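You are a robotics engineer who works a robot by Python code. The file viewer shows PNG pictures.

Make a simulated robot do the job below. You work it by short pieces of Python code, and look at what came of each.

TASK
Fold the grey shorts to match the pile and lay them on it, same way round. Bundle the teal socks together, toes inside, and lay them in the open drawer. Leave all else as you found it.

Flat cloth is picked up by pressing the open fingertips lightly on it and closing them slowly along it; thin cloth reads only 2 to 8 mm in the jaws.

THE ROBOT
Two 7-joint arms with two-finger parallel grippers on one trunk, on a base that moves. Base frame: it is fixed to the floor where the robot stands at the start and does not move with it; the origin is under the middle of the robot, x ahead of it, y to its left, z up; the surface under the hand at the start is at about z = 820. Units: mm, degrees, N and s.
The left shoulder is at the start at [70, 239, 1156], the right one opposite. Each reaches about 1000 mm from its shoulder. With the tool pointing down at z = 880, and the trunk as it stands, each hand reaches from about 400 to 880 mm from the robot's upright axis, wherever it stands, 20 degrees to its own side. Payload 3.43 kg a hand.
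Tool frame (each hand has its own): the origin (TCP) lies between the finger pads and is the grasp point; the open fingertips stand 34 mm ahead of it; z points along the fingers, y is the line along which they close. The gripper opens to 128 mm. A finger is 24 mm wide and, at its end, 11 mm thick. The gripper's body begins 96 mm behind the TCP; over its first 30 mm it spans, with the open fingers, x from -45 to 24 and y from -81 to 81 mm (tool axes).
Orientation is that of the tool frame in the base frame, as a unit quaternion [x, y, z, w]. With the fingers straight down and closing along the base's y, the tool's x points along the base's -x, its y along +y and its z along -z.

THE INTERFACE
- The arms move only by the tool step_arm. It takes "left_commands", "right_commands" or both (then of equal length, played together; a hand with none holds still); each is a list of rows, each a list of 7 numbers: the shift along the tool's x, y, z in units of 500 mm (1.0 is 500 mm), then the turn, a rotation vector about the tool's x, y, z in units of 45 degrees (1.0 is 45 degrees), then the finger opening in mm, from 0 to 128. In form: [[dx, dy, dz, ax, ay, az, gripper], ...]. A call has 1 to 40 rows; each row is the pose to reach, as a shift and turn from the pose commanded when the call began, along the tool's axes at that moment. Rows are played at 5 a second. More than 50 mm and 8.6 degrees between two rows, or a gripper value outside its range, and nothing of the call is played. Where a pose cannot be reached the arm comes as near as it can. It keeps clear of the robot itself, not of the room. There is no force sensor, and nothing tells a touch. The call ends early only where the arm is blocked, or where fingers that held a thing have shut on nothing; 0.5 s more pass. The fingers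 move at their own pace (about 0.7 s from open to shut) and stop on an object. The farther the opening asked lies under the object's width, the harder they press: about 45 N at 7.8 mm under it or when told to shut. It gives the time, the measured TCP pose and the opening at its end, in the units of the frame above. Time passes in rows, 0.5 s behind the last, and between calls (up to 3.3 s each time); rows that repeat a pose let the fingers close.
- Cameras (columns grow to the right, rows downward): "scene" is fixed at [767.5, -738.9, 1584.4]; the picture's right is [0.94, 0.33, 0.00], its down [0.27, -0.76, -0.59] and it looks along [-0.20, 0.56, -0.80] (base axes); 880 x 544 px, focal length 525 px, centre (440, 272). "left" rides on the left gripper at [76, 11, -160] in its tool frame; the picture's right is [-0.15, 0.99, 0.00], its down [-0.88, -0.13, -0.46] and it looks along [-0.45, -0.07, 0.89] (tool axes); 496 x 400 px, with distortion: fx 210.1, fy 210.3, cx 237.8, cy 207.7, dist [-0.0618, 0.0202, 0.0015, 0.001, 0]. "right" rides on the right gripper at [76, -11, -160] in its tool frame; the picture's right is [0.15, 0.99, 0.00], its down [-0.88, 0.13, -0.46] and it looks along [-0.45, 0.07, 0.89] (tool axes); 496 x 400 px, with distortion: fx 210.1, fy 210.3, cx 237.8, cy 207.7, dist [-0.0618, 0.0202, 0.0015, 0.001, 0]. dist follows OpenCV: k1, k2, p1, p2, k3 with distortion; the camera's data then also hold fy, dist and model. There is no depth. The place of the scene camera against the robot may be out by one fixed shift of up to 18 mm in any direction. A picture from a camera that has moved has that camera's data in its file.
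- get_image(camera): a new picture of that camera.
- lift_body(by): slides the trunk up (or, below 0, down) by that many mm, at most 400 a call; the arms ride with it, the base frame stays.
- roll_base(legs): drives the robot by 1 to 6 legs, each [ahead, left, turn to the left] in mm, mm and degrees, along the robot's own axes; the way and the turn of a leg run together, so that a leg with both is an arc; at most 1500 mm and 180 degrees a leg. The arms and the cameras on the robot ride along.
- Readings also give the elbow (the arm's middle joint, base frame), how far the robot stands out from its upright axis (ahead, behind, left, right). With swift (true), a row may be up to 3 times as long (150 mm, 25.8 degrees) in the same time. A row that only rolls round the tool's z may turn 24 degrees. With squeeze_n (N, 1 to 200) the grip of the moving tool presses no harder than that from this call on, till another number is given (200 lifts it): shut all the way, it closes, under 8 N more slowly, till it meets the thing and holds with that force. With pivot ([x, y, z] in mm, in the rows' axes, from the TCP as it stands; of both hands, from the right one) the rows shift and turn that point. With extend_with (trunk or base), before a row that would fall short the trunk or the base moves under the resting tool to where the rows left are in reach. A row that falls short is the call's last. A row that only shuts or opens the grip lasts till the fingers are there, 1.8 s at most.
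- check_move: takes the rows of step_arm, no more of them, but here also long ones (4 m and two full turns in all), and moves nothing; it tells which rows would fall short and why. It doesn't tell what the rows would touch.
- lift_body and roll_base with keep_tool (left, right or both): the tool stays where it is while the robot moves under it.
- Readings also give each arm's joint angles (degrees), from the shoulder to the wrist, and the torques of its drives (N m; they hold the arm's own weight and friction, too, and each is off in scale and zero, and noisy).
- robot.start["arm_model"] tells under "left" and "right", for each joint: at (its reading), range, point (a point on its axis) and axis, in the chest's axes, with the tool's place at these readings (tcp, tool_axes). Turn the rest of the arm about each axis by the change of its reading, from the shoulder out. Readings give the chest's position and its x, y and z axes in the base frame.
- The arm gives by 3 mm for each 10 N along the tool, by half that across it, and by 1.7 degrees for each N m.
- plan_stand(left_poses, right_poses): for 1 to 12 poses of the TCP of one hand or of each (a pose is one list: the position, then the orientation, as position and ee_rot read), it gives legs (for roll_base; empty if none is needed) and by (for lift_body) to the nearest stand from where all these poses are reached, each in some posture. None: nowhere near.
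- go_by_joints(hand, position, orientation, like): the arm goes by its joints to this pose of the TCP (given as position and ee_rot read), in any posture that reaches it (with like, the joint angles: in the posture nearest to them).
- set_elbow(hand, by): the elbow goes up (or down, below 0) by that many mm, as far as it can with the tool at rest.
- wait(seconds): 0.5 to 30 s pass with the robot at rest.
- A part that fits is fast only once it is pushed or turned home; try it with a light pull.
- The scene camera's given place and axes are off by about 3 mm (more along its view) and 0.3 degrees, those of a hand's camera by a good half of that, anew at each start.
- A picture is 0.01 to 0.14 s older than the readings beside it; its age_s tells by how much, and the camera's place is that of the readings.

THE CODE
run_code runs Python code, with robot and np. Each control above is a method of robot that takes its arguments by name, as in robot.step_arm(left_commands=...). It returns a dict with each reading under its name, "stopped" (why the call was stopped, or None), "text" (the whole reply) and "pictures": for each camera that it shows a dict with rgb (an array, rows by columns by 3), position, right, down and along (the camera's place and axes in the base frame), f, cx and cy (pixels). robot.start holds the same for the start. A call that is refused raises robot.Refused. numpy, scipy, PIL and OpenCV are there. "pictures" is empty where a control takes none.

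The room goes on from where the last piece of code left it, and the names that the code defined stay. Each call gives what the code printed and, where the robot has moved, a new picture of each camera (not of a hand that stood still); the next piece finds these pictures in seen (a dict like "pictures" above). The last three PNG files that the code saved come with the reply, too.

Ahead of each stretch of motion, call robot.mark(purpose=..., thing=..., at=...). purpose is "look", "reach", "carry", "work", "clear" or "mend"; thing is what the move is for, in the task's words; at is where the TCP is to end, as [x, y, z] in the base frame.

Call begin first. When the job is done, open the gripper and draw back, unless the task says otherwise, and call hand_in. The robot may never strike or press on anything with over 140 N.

Request:
begin()

```text
The code runs in /workdir/runs/start0.
clock: 0.0
left_position: [611.5, 171.4, 978.2]
left_ee_rot: [-0.001, 1.0, 0.001, 0.0]
left_gripper_width: 128.1
left_joint angles: [90.9, 35.3, -81.9, 100.4, 92.1, -98.3, 65.3]
left_joint torques: [23.49, -0.16, 10.19, -0.53, -0.06, -0.07, 0.04]
left_elbow: [438.0, 461.0, 1167.0]
right_position: [433.6, -290.9, 990.1]
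right_ee_rot: [0.001, 1.0, 0.0, -0.002]
right_gripper_width: 128.1
right_joint angles: [95.0, 61.4, -82.2, 133.7, -79.8, 97.1, -106.7]
right_joint torques: [17.6, -2.79, 8.79, -1.22, 0.09, 0.04, -0.04]
right_elbow: [302.0, -600.0, 1181.0]
trunk travel left (down, up): [-636.0, 304.0]
robot x, y, heading: [-0.8, -2.1, 0.1]
stands out: [660.0, 300.0, 540.0, 670.0]
chest position: [4.6, -0.7, 1155.8]
chest axes: [[1.0, 0.0, -0.0039], [0.0, 1.0, 0.0006], [0.0039, -0.0006, 1.0]]
at 0 s; pictures: scene, right, left
```

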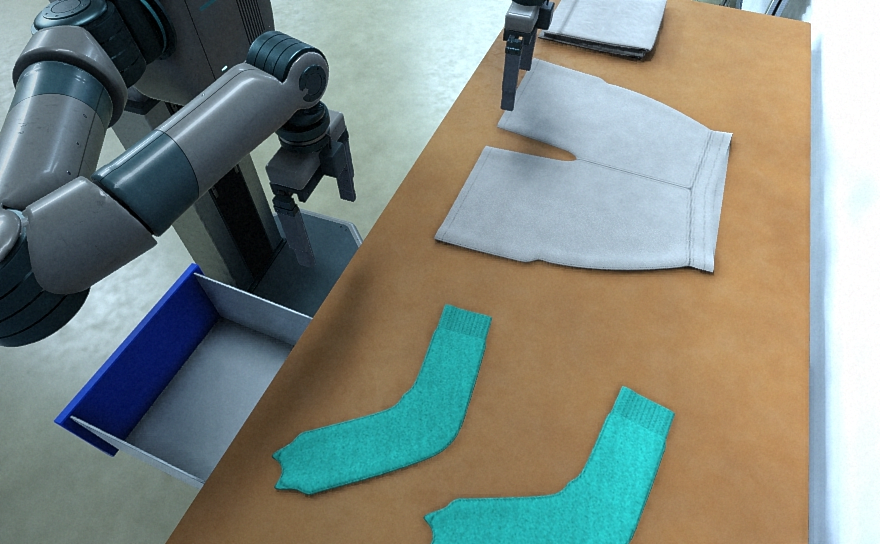

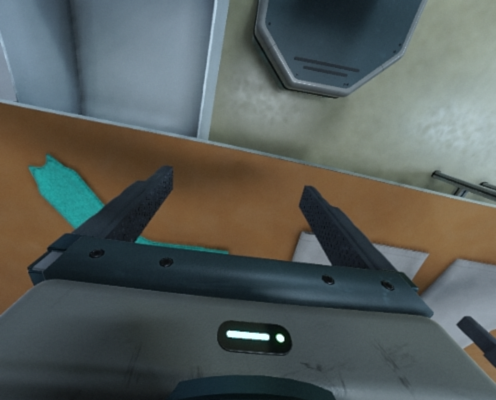

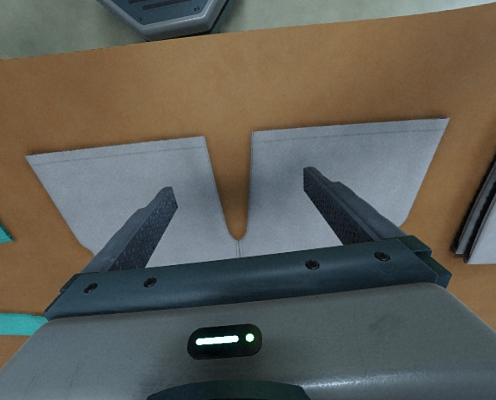

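```python
import numpy as np, cv2
from PIL import Image
s=robot.start
print(s.keys())
for k,v in s['pictures'].items():
    print(k,{a:b for a,b in v.items() if a!='rgb'})
print(s['arm_model'])
print([x for x in dir(robot) if not x.startswith('_')])
im=s['pictures']['scene']['rgb']
Image.fromarray(im).resize((1760,1088),Image.LANCZOS).save('sc.png')
Image.fromarray(im[0:150,480:760]).resize((1680,900),Image.LANCZOS).save('pile.png')
Image.fromarray(s['pictures']['left']['rgb']).resize((1488,1200),Image.LANCZOS).save('l.png')
```

```text
dict_keys(['stopped', 'text', 'clock', 'left_position', 'left_ee_rot', 'left_gripper_width', 'left_joint angles', 'left_joint torques', 'left_elbow', 'right_position', 'right_ee_rot', 'right_gripper_width', 'right_joint angles', 'right_joint torques', 'right_elbow', 'trunk travel left (down, up)', 'robot x, y, heading', 'stands out', 'chest position', 'chest axes', 'pictures', 'arm_model'])
scene {'position': array([ 767.5, -738.9, 1584.4]), 'right': array([0.9441, 0.3296, 0.    ]), 'down': array([ 0.2652, -0.7596, -0.5938]), 'along': array([-0.1957,  0.5606, -0.8046]), 'f': 525.2, 'cx': 440.0, 'cy': 272.0, 'age_s': 0.078}
right {'position': array([ 357.7, -302.5, 1151. ]), 'right': array([-0.1434,  0.9896,  0.0028]), 'down': array([0.8825, 0.1266, 0.4531]), 'along': array([ 0.448 ,  0.0674, -0.8915]), 'f': 210.1, 'cx': 237.8, 'cy': 207.7, 'fy': 210.3, 'dist': array([-0.0618,  0.0202,  0.0015,  0.001 ,  0.    ]), 'model': 'radial', 'age_s': 0.102}
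left {'position': array([ 535.4,  182.5, 1137.6]), 'right': array([0.1463, 0.9892, 0.0022]), 'down': array([ 0.881 , -0.1313,  0.4547]), 'along': array([ 0.4501, -0.0646, -0.8907]), 'f': 210.1, 'cx': 237.8, 'cy': 207.7, 'fy': 210.3, 'dist': array([-0.0618,  0.0202,  0.0015,  0.001 ,  0.    ]), 'model': 'radial', 'age_s': 0.102}
{'left': {'at': [90.93, 35.32, -81.9, 100.4, 92.14, -98.29, 65.34], 'range': [[-66.0, 170.0], [-23.0, 147.0], [-147.0, 147.0], [2.0, 144.0], [-164.0, 164.0], [-115.0, 115.0], [-172.0, 172.0]], 'point': [[65.4, 164.0, 0.5], [65.4, 240.1, 0.5], [170.3, 314.4, 2.5], [433.5, 461.4, 12.3], [507.5, 378.4, 29.6], [602.0, 172.7, 63.4], [602.4, 172.7, 8.4]], 'axis': [[0.0, -1.0, 0.0006], [-0.0201, 0.0006, 0.9998], [-0.8158, -0.5781, -0.0161], [0.1014, -0.1156, -0.9881], [-0.4129, 0.8988, -0.1475], [-0.9083, -0.4183, -0.0065], [-0.0073, 0.0003, 1.0]], 'slides': [False, False, False, False, False, False, False], 'tcp': [603.7, 172.7, -172.6], 'tool_axes': [[-1.0, -0.0012, -0.0073], [-0.0012, 1.0, -0.0003], [0.0073, -0.0003, -1.0]]}, 'right': {'at': [95.02, 61.39, -82.2, 133.74, -79.8, 97.08, -106.74], 'range': [[-66.0, 170.0], [-23.0, 147.0], [-147.0, 147.0], [2.0, 144.0], [-164.0, 164.0], [-115.0, 115.0], [-172.0, 172.0]], 'point': [[65.4, -162.6, 0.7], [65.4, -238.7, 0.8], [126.7, -351.6, 6.5], [297.6, -599.3, 26.8], [359.0, -507.0, 46.0], [424.7, -289.6, 74.5], [425.0, -289.7, 19.5]], 'axis': [[0.0, -1.0, 0.0006], [0.0915, -0.0006, -0.9958], [0.4768, -0.8779, 0.0443], [-0.2093, -0.0644, 0.9757], [0.2871, 0.9498, 0.1243], [-0.957, 0.2899, -0.0046], [0.0047, -0.0004, -1.0]], 'slides': [False, False, False, False, False, False, False], 'tcp': [425.8, -289.7, -161.5], 'tool_axes': [[-1.0, 0.002, -0.0047], [0.002, 1.0, -0.0004], [0.0047, -0.0004, -1.0]]}}
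['Refused', 'start']
at 0 s; pictures: sc.png, pile.png, l.png
```

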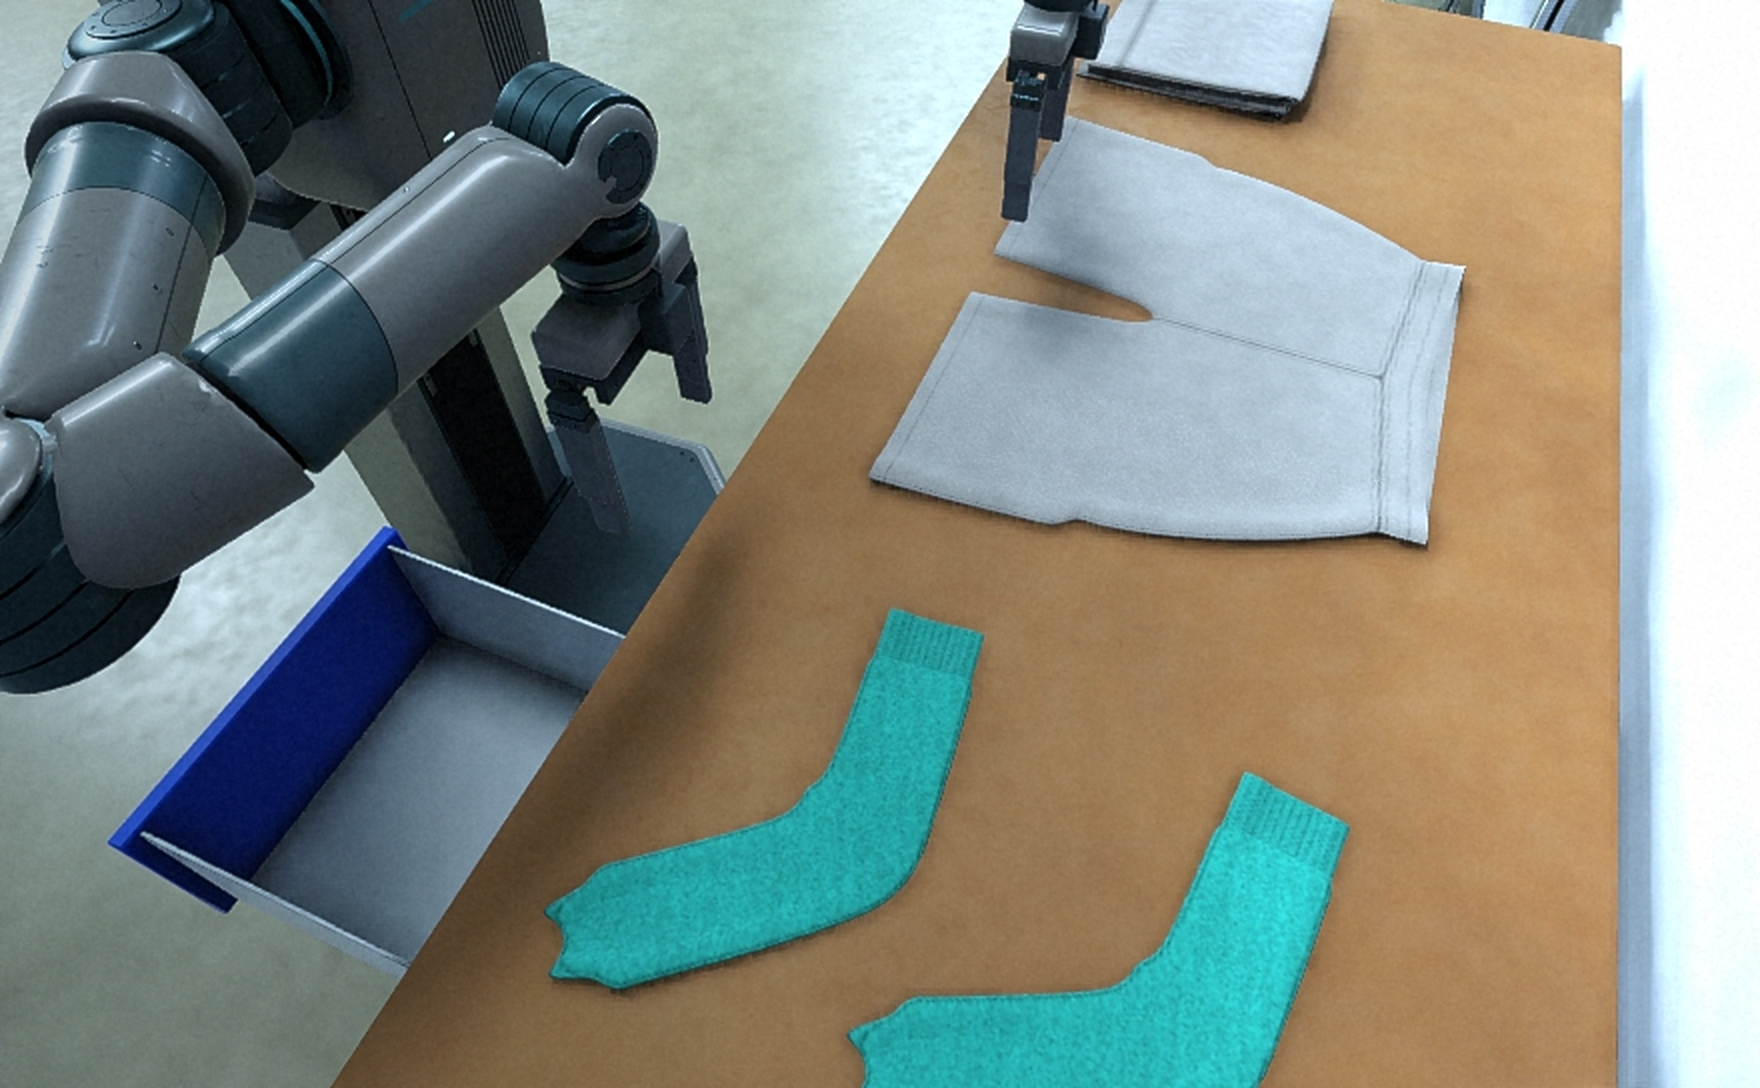

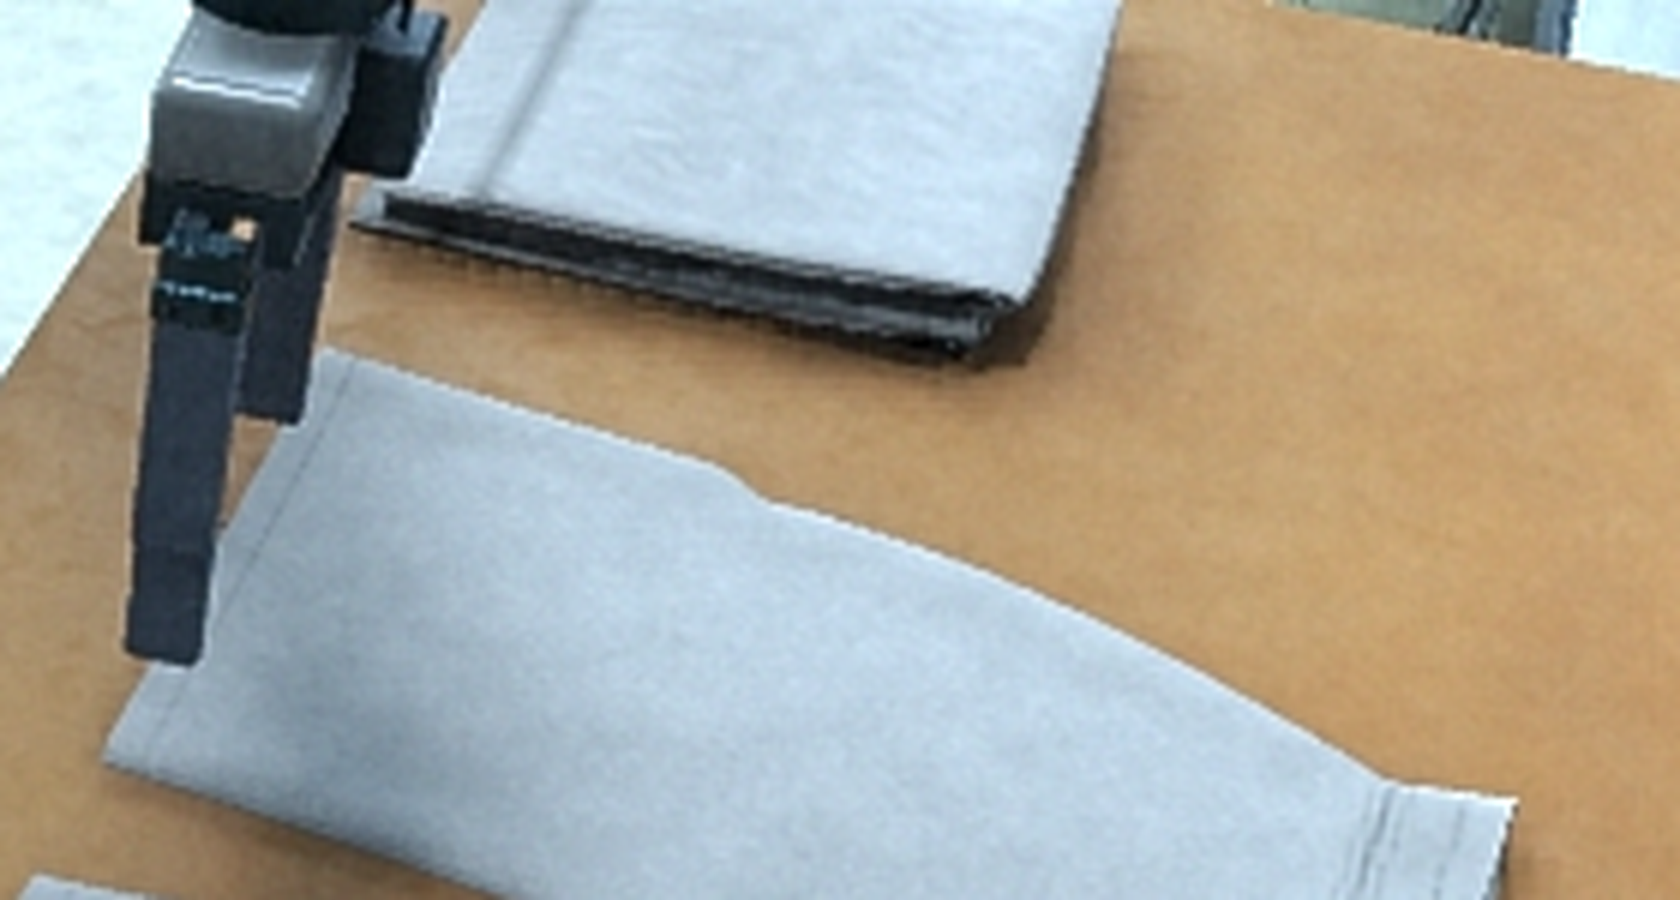

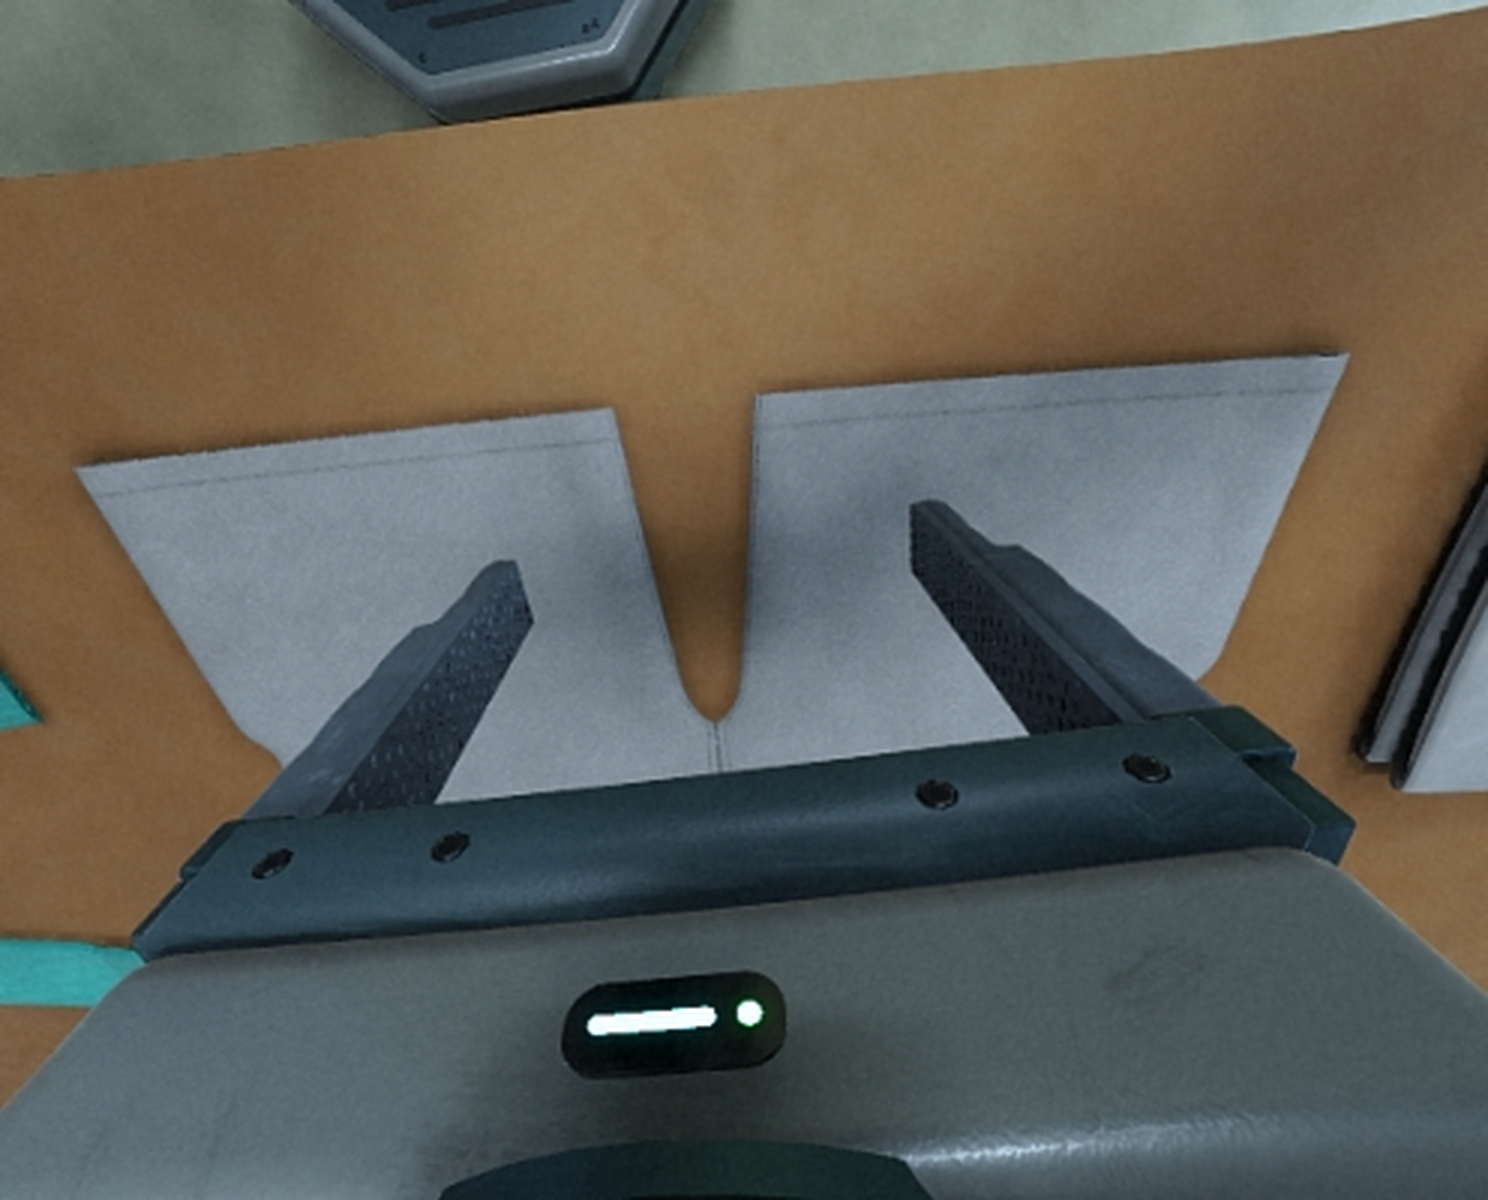

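```python
from scipy.spatial.transform import Rotation as Rot
from PIL import ImageDraw
def ray(c,u,v):
    if 'dist' in c:
        K=np.array([[c['f'],0,c['cx']],[0,c['fy'],c['cy']],[0,0,1]])
        p=cv2.undistortPointsIter(np.array([[[u,v]]],float),K,np.array(c['dist']),None,None,(3,50,1e-9))[0,0]
    else: p=[(u-c['cx'])/c['f'],(v-c['cy'])/c['f']]
    d=np.array(c['right'])*p[0]+np.array(c['down'])*p[1]+np.array(c['along'])
    return np.array(c['position'],float),d/np.linalg.norm(d)
def bp(c,u,v,z=820):
    o,d=ray(c,u,v); return o+d*(z-o[2])/d[2]
def proj(c,P):
    P=np.asarray(P,float)-np.array(c['position'])
    z=P@c['along']; x=P@c['right']/z; y=P@c['down']/z
    if 'dist' in c:
        k1,k2,p1,p2,k3=c['dist']; r2=x*x+y*y; g=1+k1*r2+k2*r2*r2
        x,y=x*g+2*p1*x*y+p2*(r2+2*x*x), y*g+p1*(r2+2*y*y)+2*p2*x*y
    u=x*c['f']+c['cx']; v=y*c.get('fy',c['f'])+c['cy']
    return np.where(z>0,u,-1e4),np.where(z>0,v,-1e4)
def tri(obs):
    A=np.zeros((3,3));b=np.zeros(3)
    for c,u,v in obs:
        o,d=ray(c,u,v);M=np.eye(3)-np.outer(d,d);A+=M;b+=M@o
    P=np.linalg.solve(A,b)
    return P,[np.linalg.norm(np.cross(P-ray(*o)[0],ray(*o)[1])) for o in obs]
def ortho(c,xr,yr,z=820,sc=1.0,name=None,grid=50,marks=()):
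    # up = +x, left = +y
    xs=np.arange(xr[1],xr[0],-1/sc); ys=np.arange(yr[1],yr[0],-1/sc)
    X,Y=np.meshgrid(xs,ys,indexing='ij')
    u,v=proj(c,np.stack([X,Y,np.full_like(X,z)],-1))
    im=cv2.remap(c['rgb'],u.astype('f4'),v.astype('f4'),cv2.INTER_CUBIC)
    I=Image.fromarray(im);D=ImageDraw.Draw(I,'RGBA')
    if grid:
        for x in range(int(np.ceil(xr[0]/grid)*grid),int(xr[1]),grid):
            r=(xr[1]-x)*sc; D.line([(0,r),(I.width,r)],fill=(255,255,0,60)); D.text((2,r),str(x),fill=(255,0,0,255))
        for y in range(int(np.ceil(yr[0]/grid)*grid),int(yr[1]),grid):
            r=(yr[1]-y)*sc; D.line([(r,0),(r,I.height)],fill=(255,255,0,60)); D.text((r,2),str(y),fill=(255,0,0,255))
    for m in marks:
        a=(yr[1]-m[1])*sc;b=(xr[1]-m[0])*sc; D.ellipse([a-3,b-3,a+3,b+3],fill=(255,0,0,255))
    if name: I.save(name)
    return I
P0=s['pictures']
ortho(P0['scene'],(200,1200),(-750,900),sc=1.0,name='o1.png')
ortho(P0['left'],(400,900),(-300,700),sc=1.5,name='o2.png')
ortho(P0['right'],(200,900),(-750,300),sc=1.5,name='o3.png')
for a,b in [((435,239),(25.5,156)),((486,146),(204,136)),((498,127),(252.5,131.5)),((576,159),(238.5,240)),((535,58),(449.5,118))]:
    print(tri([(P0['scene'],*a),(P0['left'],*b)]), bp(P0['scene'],*a),bp(P0['left'],*b))
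```

```text
(array([ 552.86656086, -145.20664725,  831.92743513]), [np.float64(2.413650427472985), np.float64(2.41365042747312)]) [ 546.98224679 -135.98891822  820.        ] [ 555.9674105  -157.16806841  820.        ]
(array([569.46743477, 130.78141519, 838.49227035]), [np.float64(1.0054653843944723), np.float64(1.0054653843943928)]) [563.58744558 151.98049673 820.        ] [572.60579654 127.86591907 820.        ]
(array([575.26297462, 197.78416487, 840.12546512]), [np.float64(1.0469243357219336), np.float64(1.046924335721781)]) [571.04060001 223.62498477 820.        ] [576.88554265 198.47241931 820.        ]
(array([755.60485077, 153.79001383, 834.80472383]), [np.float64(3.6234830899486004), np.float64(3.6234830899485266)]) [758.14243789 175.18822245 820.        ] [762.14544303 150.96223423 820.        ]
(array([592.9922237 , 451.74893916, 859.45959909]), [np.float64(5.408445099657757), np.float64(5.408445099657714)]) [586.82663044 524.20704243 820.        ] [596.10416892 484.0463914  820.        ]
at 0 s; pictures: o1.png, o2.png, o3.png
```

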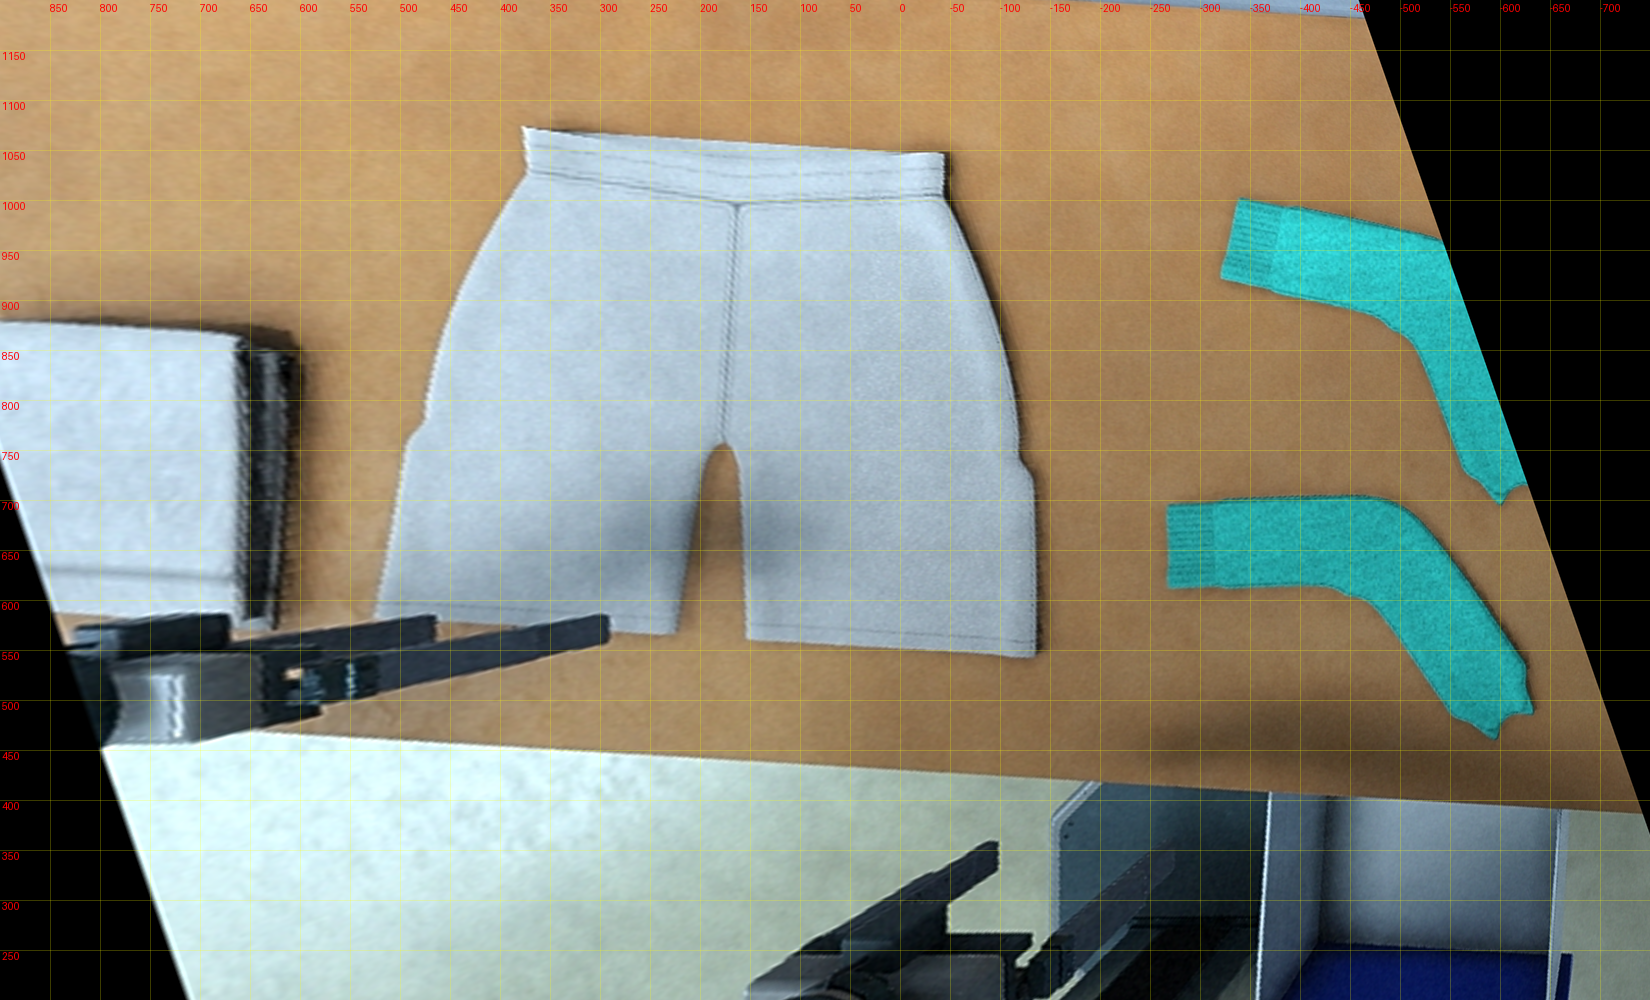

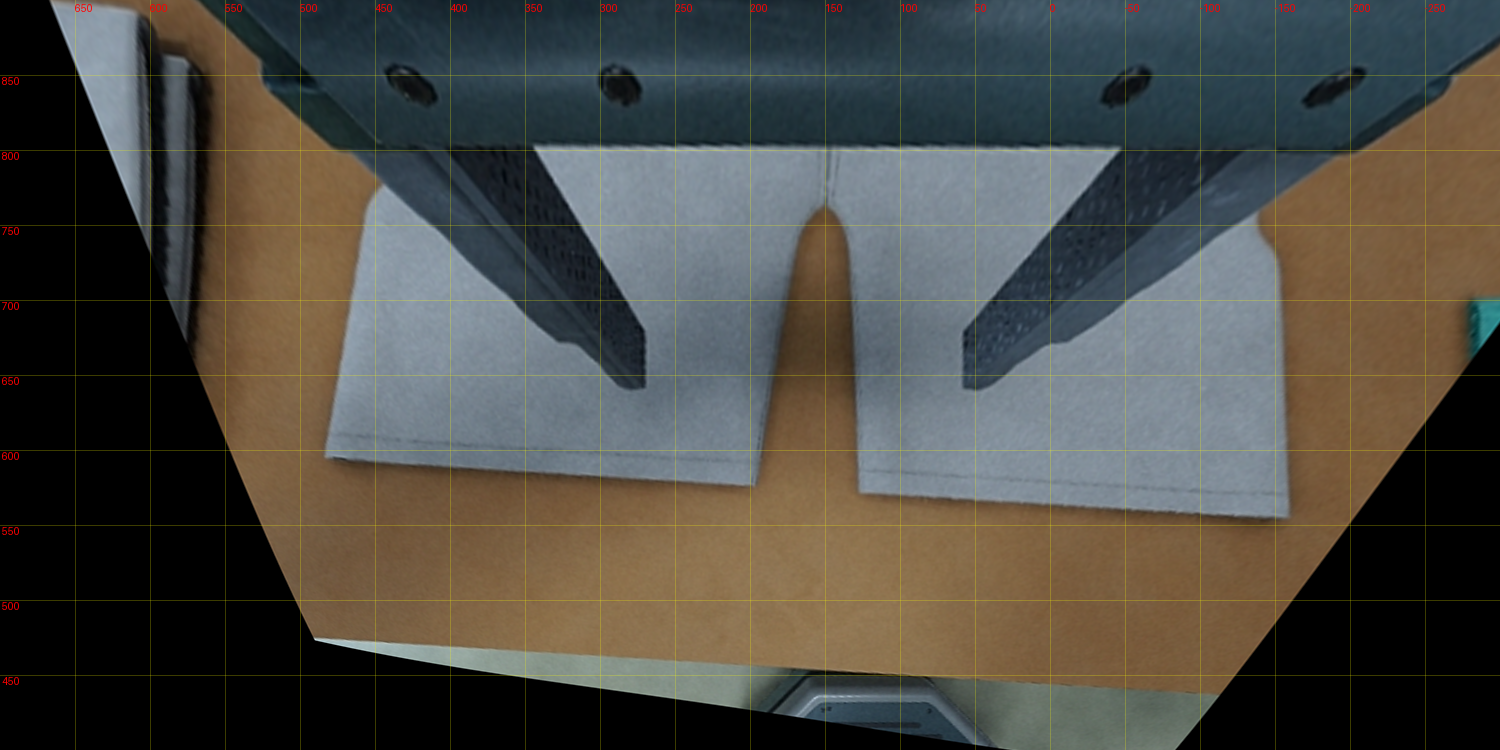

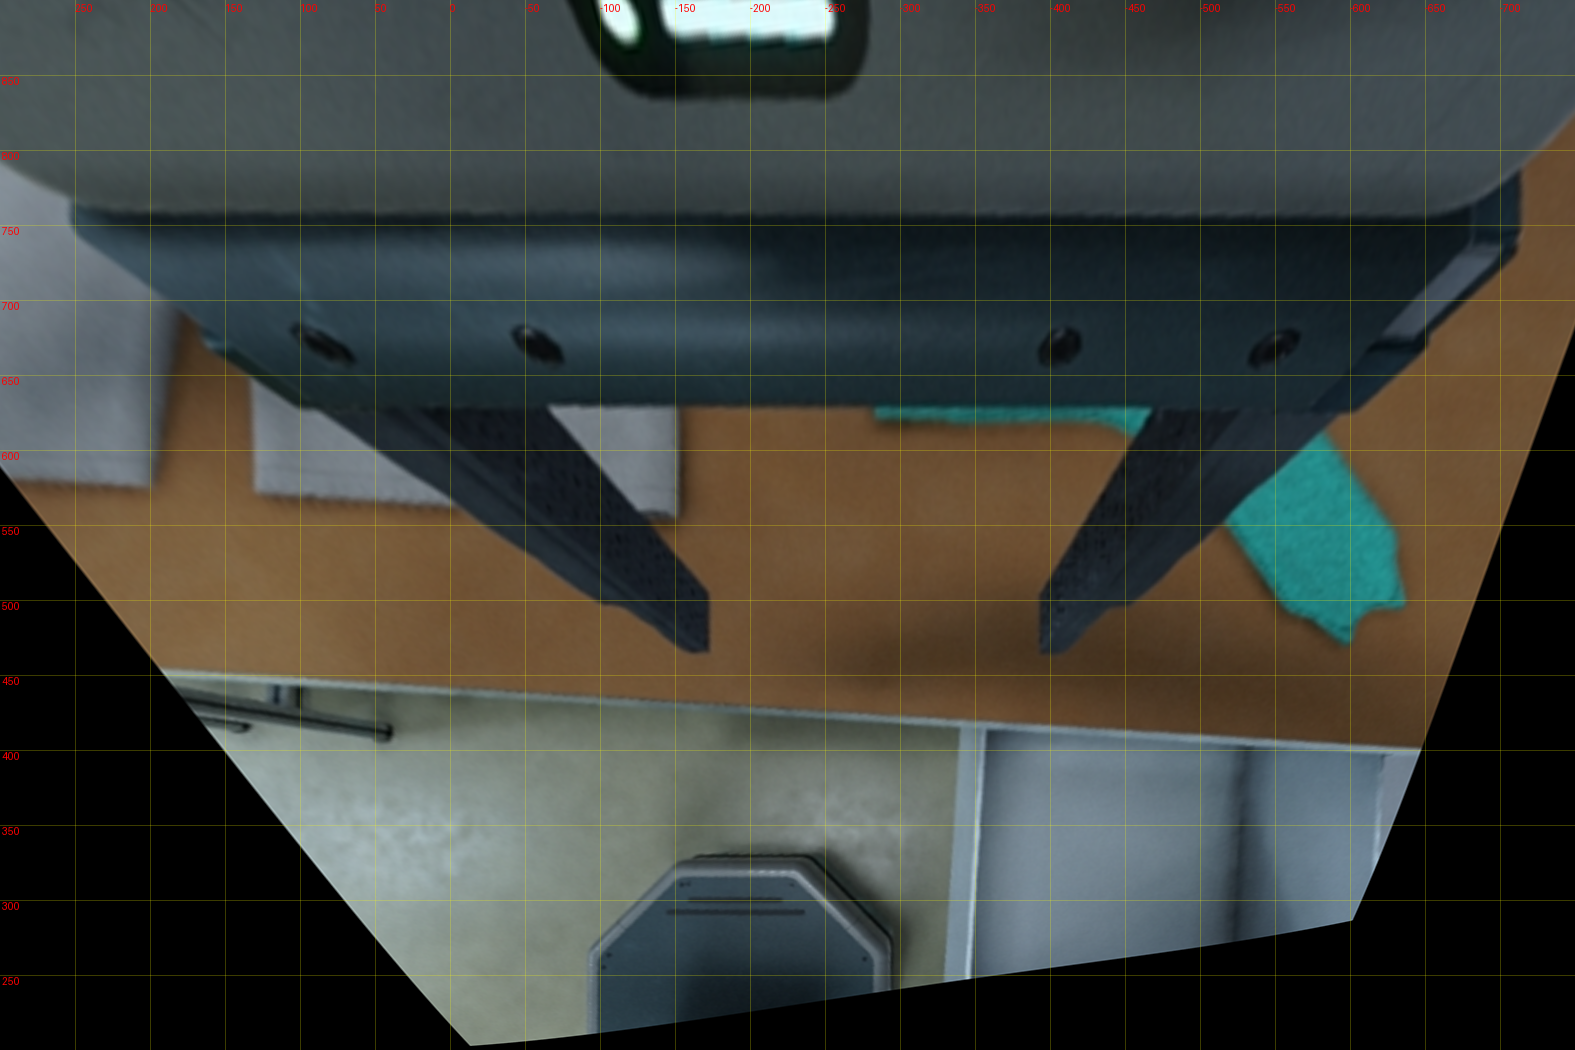

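```python
def crops(c,pts,name,h=12,k=12):
    tiles=[]
    rgb=np.pad(c['rgb'],((h+1,h+1),(h+1,h+1),(0,0)))
    for (u,v) in pts:
        ui,vi=int(round(u)),int(round(v))
        t=rgb[vi+1:vi+2*h+2,ui+1:ui+2*h+2]
        I=Image.fromarray(t).resize(((2*h+1)*k,(2*h+1)*k),Image.BICUBIC);D=ImageDraw.Draw(I)
        a=(u-ui+h+.5)*k;b=(v-vi+h+.5)*k
        D.ellipse([a-2,b-2,a+2,b+2],fill='red');D.text((3,3),f'{u:.1f},{v:.1f}',fill='yellow')
        tiles.append(np.array(I))
    while len(tiles)%5: tiles.append(np.zeros_like(tiles[0]))
    Image.fromarray(np.vstack([np.hstack(tiles[i:i+5]) for i in range(0,len(tiles),5)])).save(name)
crops(P0['scene'],[(434.5,239),(486,146),(497.5,126.5),(576,159),(535,58),(446,304),(492,317),(272,456),(275,488),(507,110)],'c1.png')
crops(P0['left'],[(25.5,156),(204,136),(252.5,131.5),(238.5,240),(449.5,118),(14,240)],'c2.png')
crops(P0['right'],[(302,232),(427,255),(458,259),(228,251),(48,154),(28,167)],'c3.png')
```

```text
at 0 s; pictures: c1.png, c2.png, c3.png
```

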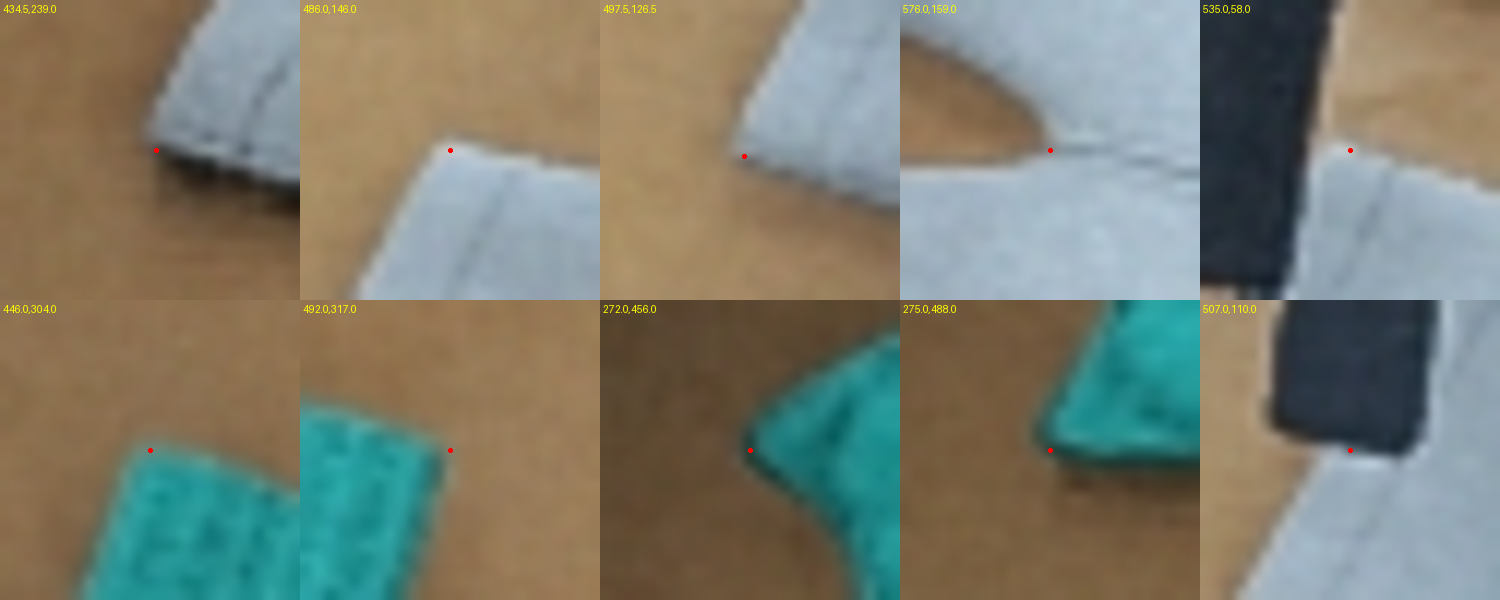

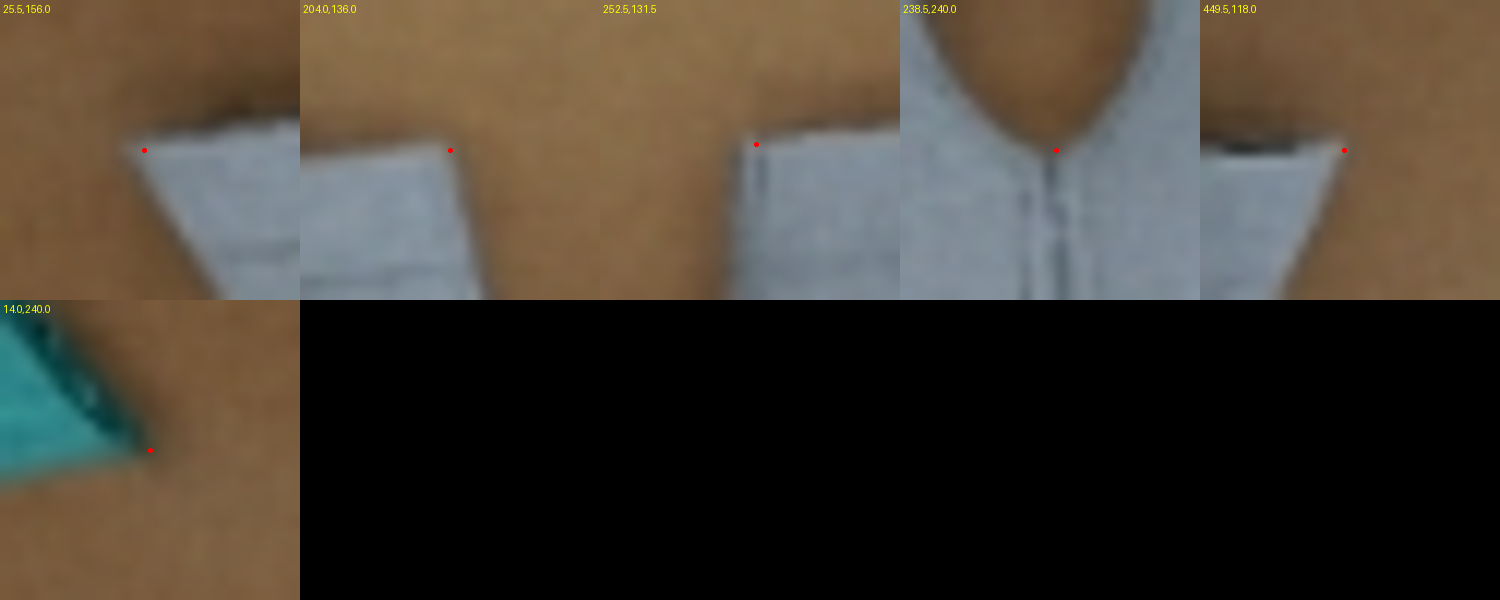

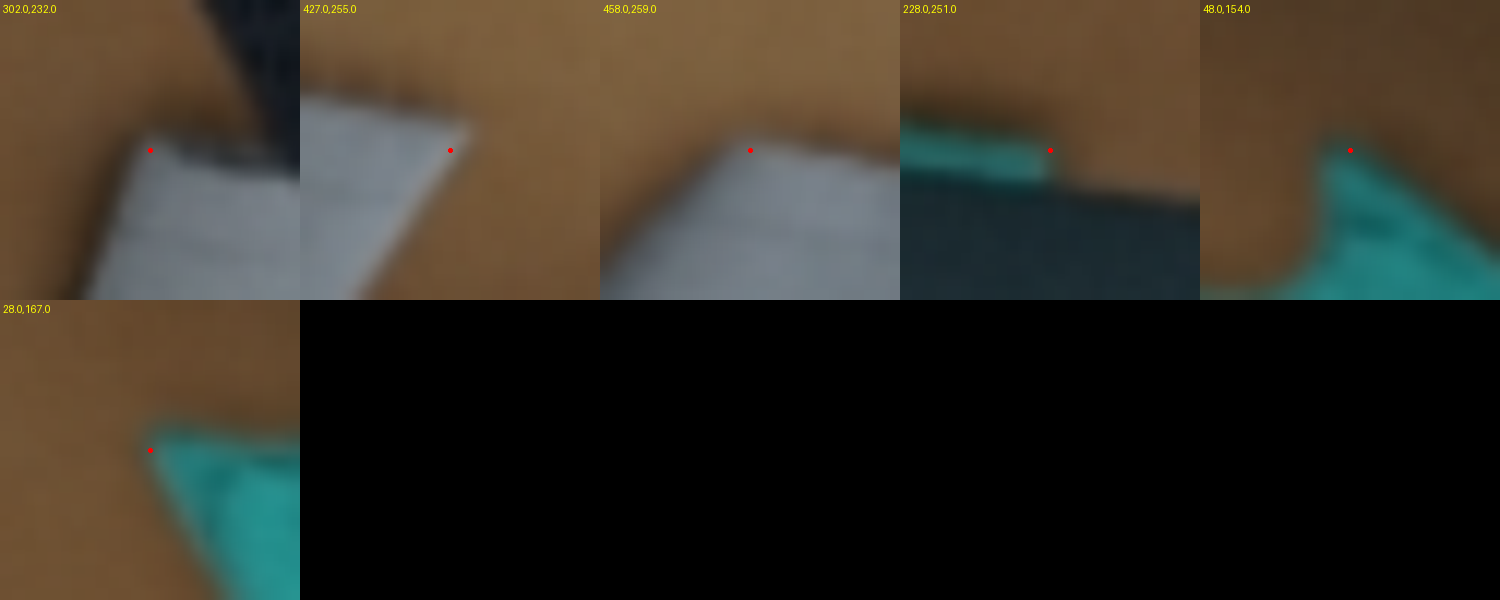

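```python
from scipy.optimize import least_squares
obs={
'A':{'scene':(433.6,237.7),'left':(23.5,155.5),'right':(301.3,230.7)},
'B':{'scene':(485.3,145.3),'left':(203.8,135.0),'right':(429,253.2)},
'C':{'scene':(496.3,126.3),'left':(251.4,131.2),'right':(456.8,257.7)},
'D':{'scene':(576,158.7),'left':(238,240.5)},
'E':{'scene':(533.5,57.3),'left':(449.5,117.2)},
'F':{'scene':(445,303),'right':(228,250.5)},
'G':{'scene':(491.5,316.7),'left':(13.5,239.8)},
'H':{'scene':(271.5,455.5),'right':(46.5,153)},
'I':{'scene':(274,487),'right':(27.7,165.5)},
}
for k,o in obs.items():
    if 'left' in o and 'right' in o: print(k,tri([(P0['left'],*o['left']),(P0['right'],*o['right'])]))
def adj(c,sh,rv):
    c=dict(c);R=Rot.from_rotvec(np.radians(rv)).as_matrix()
    c['position']=np.array(c['position'])+sh
    for k in('right','down','along'):c[k]=R@np.array(c[k])
    return c
keys=list(obs)
def res(p):
    cams={'scene':adj(P0['scene'],p[0:3],p[3:6]),'left':adj(P0['left'],p[6:9],p[9:12]),'right':adj(P0['right'],p[12:15],p[15:18])}
    r=[*(p[0:3]/10),*(p[3:6]/.25),*(p[6:9]/1.5),*(p[9:12]/.17),*(p[12:15]/1.5),*(p[15:18]/.17)]
    for i,k in enumerate(keys):
        P=p[19+3*i:22+3*i]
        r.append((P[2]-p[18])/1.5)
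        for cn,uv in obs[k].items():
            u,v=proj(cams[cn],P); r+= [(u-uv[0])/.5,(v-uv[1])/.5]
    return np.array(r)
p0=np.r_[np.zeros(18),823,np.concatenate([bp(P0['scene'],*obs[k]['scene']) for k in keys])]
f=least_squares(res,p0)
np.set_printoptions(precision=2,suppress=True,linewidth=150)
print(f.x[:19],f.cost); print(f.x[19:].reshape(-1,3))
print(np.sqrt(np.diag(np.linalg.inv(f.jac.T@f.jac)))[:19])
SC=adj(P0['scene'],f.x[0:3],f.x[3:6]); SCfit=f.x[:6].copy()
ortho(SC,(350,1200),(-750,900),z=f.x[18],sc=1.0,name='o1.png')
```

```text
A (array([ 553.53455585, -154.33872289,  824.44592274]), [np.float64(1.0429120782744434), np.float64(1.0429120782746863)])
B (array([570.85023413, 128.23411262, 821.79927541]), [np.float64(0.13439113772978534), np.float64(0.1343911377298573)])
C (array([575.3558618 , 197.2164065 , 820.48487256]), [np.float64(0.8684505517116707), np.float64(0.8684505517115368)])
[  1.36  -1.46 -16.65  -0.19  -0.1   -0.14  -0.31   0.35  -0.01   0.09  -0.02   0.03   0.28  -0.31   0.38  -0.13  -0.02  -0.01 820.23] 9.404181806738912
[[ 554.07 -154.8   822.8 ]
 [ 571.28  128.53  819.85]
 [ 576.11  197.8   819.1 ]
 [ 763.17  150.47  819.44]
 [ 594.37  484.04  821.2 ]
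 [ 619.82 -283.3   821.65]
 [ 700.7  -280.63  818.72]
 [ 470.53 -601.88  819.04]
 [ 495.74 -638.41  820.27]]
[4.03 3.93 3.92 0.15 0.22 0.13 1.29 1.46 1.27 0.14 0.16 0.13 1.29 1.42 1.26 0.12 0.16 0.12 2.22]
at 0 s; pictures: o1.png
```

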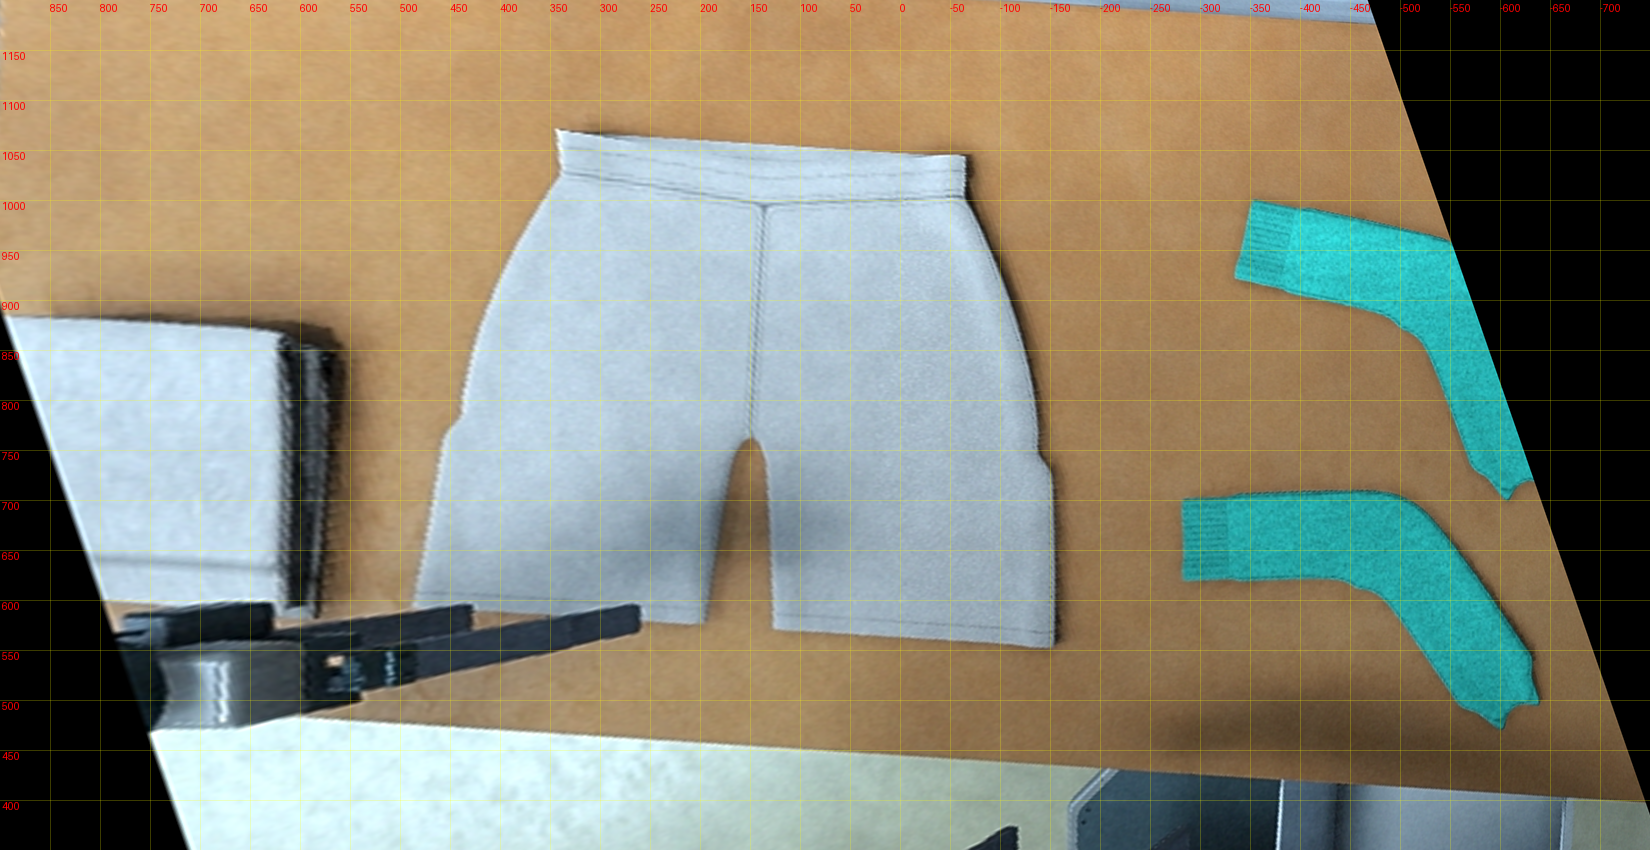

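```python
print('base',tri([(P0['left'],148,41),(P0['right'],290,91)]),tri([(P0['left'],213,32),(P0['right'],342,97)]))
print('base top',tri([(P0['left'],142,24),(P0['right'],295,81)]),tri([(P0['left'],203,17),(P0['right'],346,87)]))
for z in (820,780,760,740,700):
    print(z,[bp(SC,*p,z) for p in [(195,273),(312,318),(72,417),(203,485),(194,264),(54,421)]], bp(P0['right'],207,138,z),bp(P0['right'],228,2,z),bp(P0['right'],14,98,z))
for z in (680,650,620):
    print(z,[bp(SC,*p,z) for p in [(219,318),(293,346),(126,440)]], bp(P0['right'],80,112,z))
def Rdown(yaw=0,tilt=0,roll=0):
    # yaw about base z; tilt>0: fingers lean to point ahead (+x at yaw 0); roll>0: fingers point to +y at yaw 0
    return Rot.from_euler('z',yaw,degrees=True)*Rot.from_euler('x',roll,degrees=True)*Rot.from_euler('y',-tilt,degrees=True)*Rot.from_quat([0,1,0,0])
def pose(p,R): return [*map(float,p),*map(float,R.as_quat())]
print(Rdown(0,20).apply([0,0,1]),Rdown(0,0,20).apply([0,0,1]))
r=robot.plan_stand(left_poses=[pose((1030,-40,853),Rdown()),pose((1050,320,853),Rdown())],right_poses=[pose((580,-130,853),Rdown()),pose((610,460,853),Rdown())]);print(r)
r=robot.plan_stand(right_poses=[pose((1030,-40,853),Rdown()),pose((1050,320,853),Rdown())],left_poses=[pose((580,-130,853),Rdown()),pose((610,460,853),Rdown())]);print(r)
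Image.fromarray(P0['right']['rgb']).resize((1488,1200),Image.LANCZOS).save('r.png')
Image.fromarray((255*(P0['scene']['rgb'][0:544,0:440]/255)**0.6).astype('u1')).resize((1100,1360),Image.LANCZOS).save('sc.png')
```

```text
base (array([ 285.95, -103.84,  224.58]), [np.float64(0.6439561242687996), np.float64(0.6439561242687986)]) (array([275.12, 130.16, 167.17]), [np.float64(8.062823899401645), np.float64(8.062823899401721)])
base top (array([249.83, -99.36, 257.95]), [np.float64(2.636429124939316), np.float64(2.636429124939321)]) (array([243.79, 107.48, 226.02]), [np.float64(7.9510142924025375), np.float64(7.9510142924024425)])
820 [array([ 183.04, -366.26,  820.  ]), array([ 420.52, -381.63,  820.  ]), array([ 166.27, -648.88,  820.  ]), array([ 403.05, -667.73,  820.  ]), array([ 169.68, -349.86,  820.  ]), array([ 145.77, -662.36,  820.  ])] [ 412.84 -341.05  820.  ] [ 247.67 -329.84  820.  ] [ 392.94 -624.89  820.  ]
780 [array([ 151.7 , -346.25,  780.  ]), array([ 401.88, -362.44,  780.  ]), array([ 134.03, -643.98,  780.  ]), array([ 383.48, -663.84,  780.  ]), array([ 137.62, -328.97,  780.  ]), array([ 112.44, -658.19,  780.  ])] [ 419.5  -345.71  780.  ] [ 234.38 -333.14  780.  ] [ 397.19 -663.85  780.  ]
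760 [array([ 136.03, -336.24,  760.  ]), array([ 392.57, -352.84,  760.  ]), array([ 117.92, -641.54,  760.  ]), array([ 373.7, -661.9,  760. ]), array([ 121.6 , -318.52,  760.  ]), array([  95.77, -656.1 ,  760.  ])] [ 422.84 -348.03  760.  ] [ 227.73 -334.8   760.  ] [ 399.32 -683.33  760.  ]
740 [array([ 120.36, -326.23,  740.  ]), array([ 383.25, -343.25,  740.  ]), array([ 101.8 , -639.09,  740.  ]), array([ 363.92, -659.96,  740.  ]), array([ 105.57, -308.08,  740.  ]), array([  79.11, -654.01,  740.  ])] [ 426.17 -350.36  740.  ] [ 221.08 -336.45  740.  ] [ 401.45 -702.81  740.  ]
700 [array([  89.03, -306.22,  700.  ]), array([ 364.62, -324.06,  700.  ]), array([  69.56, -634.2 ,  700.  ]), array([ 344.35, -656.07,  700.  ]), array([  73.52, -287.19,  700.  ]), array([  45.77, -649.84,  700.  ])] [ 432.83 -355.02  700.  ] [ 207.78 -339.75  700.  ] [ 405.71 -741.77  700.  ]
680 [array([ 182.39, -374.43,  680.  ]), array([ 349.91, -381.88,  680.  ]), array([ 168.88, -634.32,  680.  ])] [ 417.41 -628.8   680.  ]
650 [array([ 162.57, -362.06,  650.  ]), array([ 335.75, -369.76,  650.  ]), array([ 148.61, -630.74,  650.  ])] [ 421.21 -649.59  650.  ]
620 [array([ 142.75, -349.7 ,  620.  ]), array([ 321.6 , -357.65,  620.  ]), array([ 128.33, -627.15,  620.  ])] [ 425.01 -670.37  620.  ]
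[ 0.34  0.   -0.94] [ 0.    0.34 -0.94]
{'stopped': None, 'text': 'legs: None\nby: None', 'legs': None, 'by': None, 'pictures': {}}
{'stopped': None, 'text': 'legs: None\nby: None', 'legs': None, 'by': None, 'pictures': {}}
at 0 s; pictures: scene, r.png, sc.png
```

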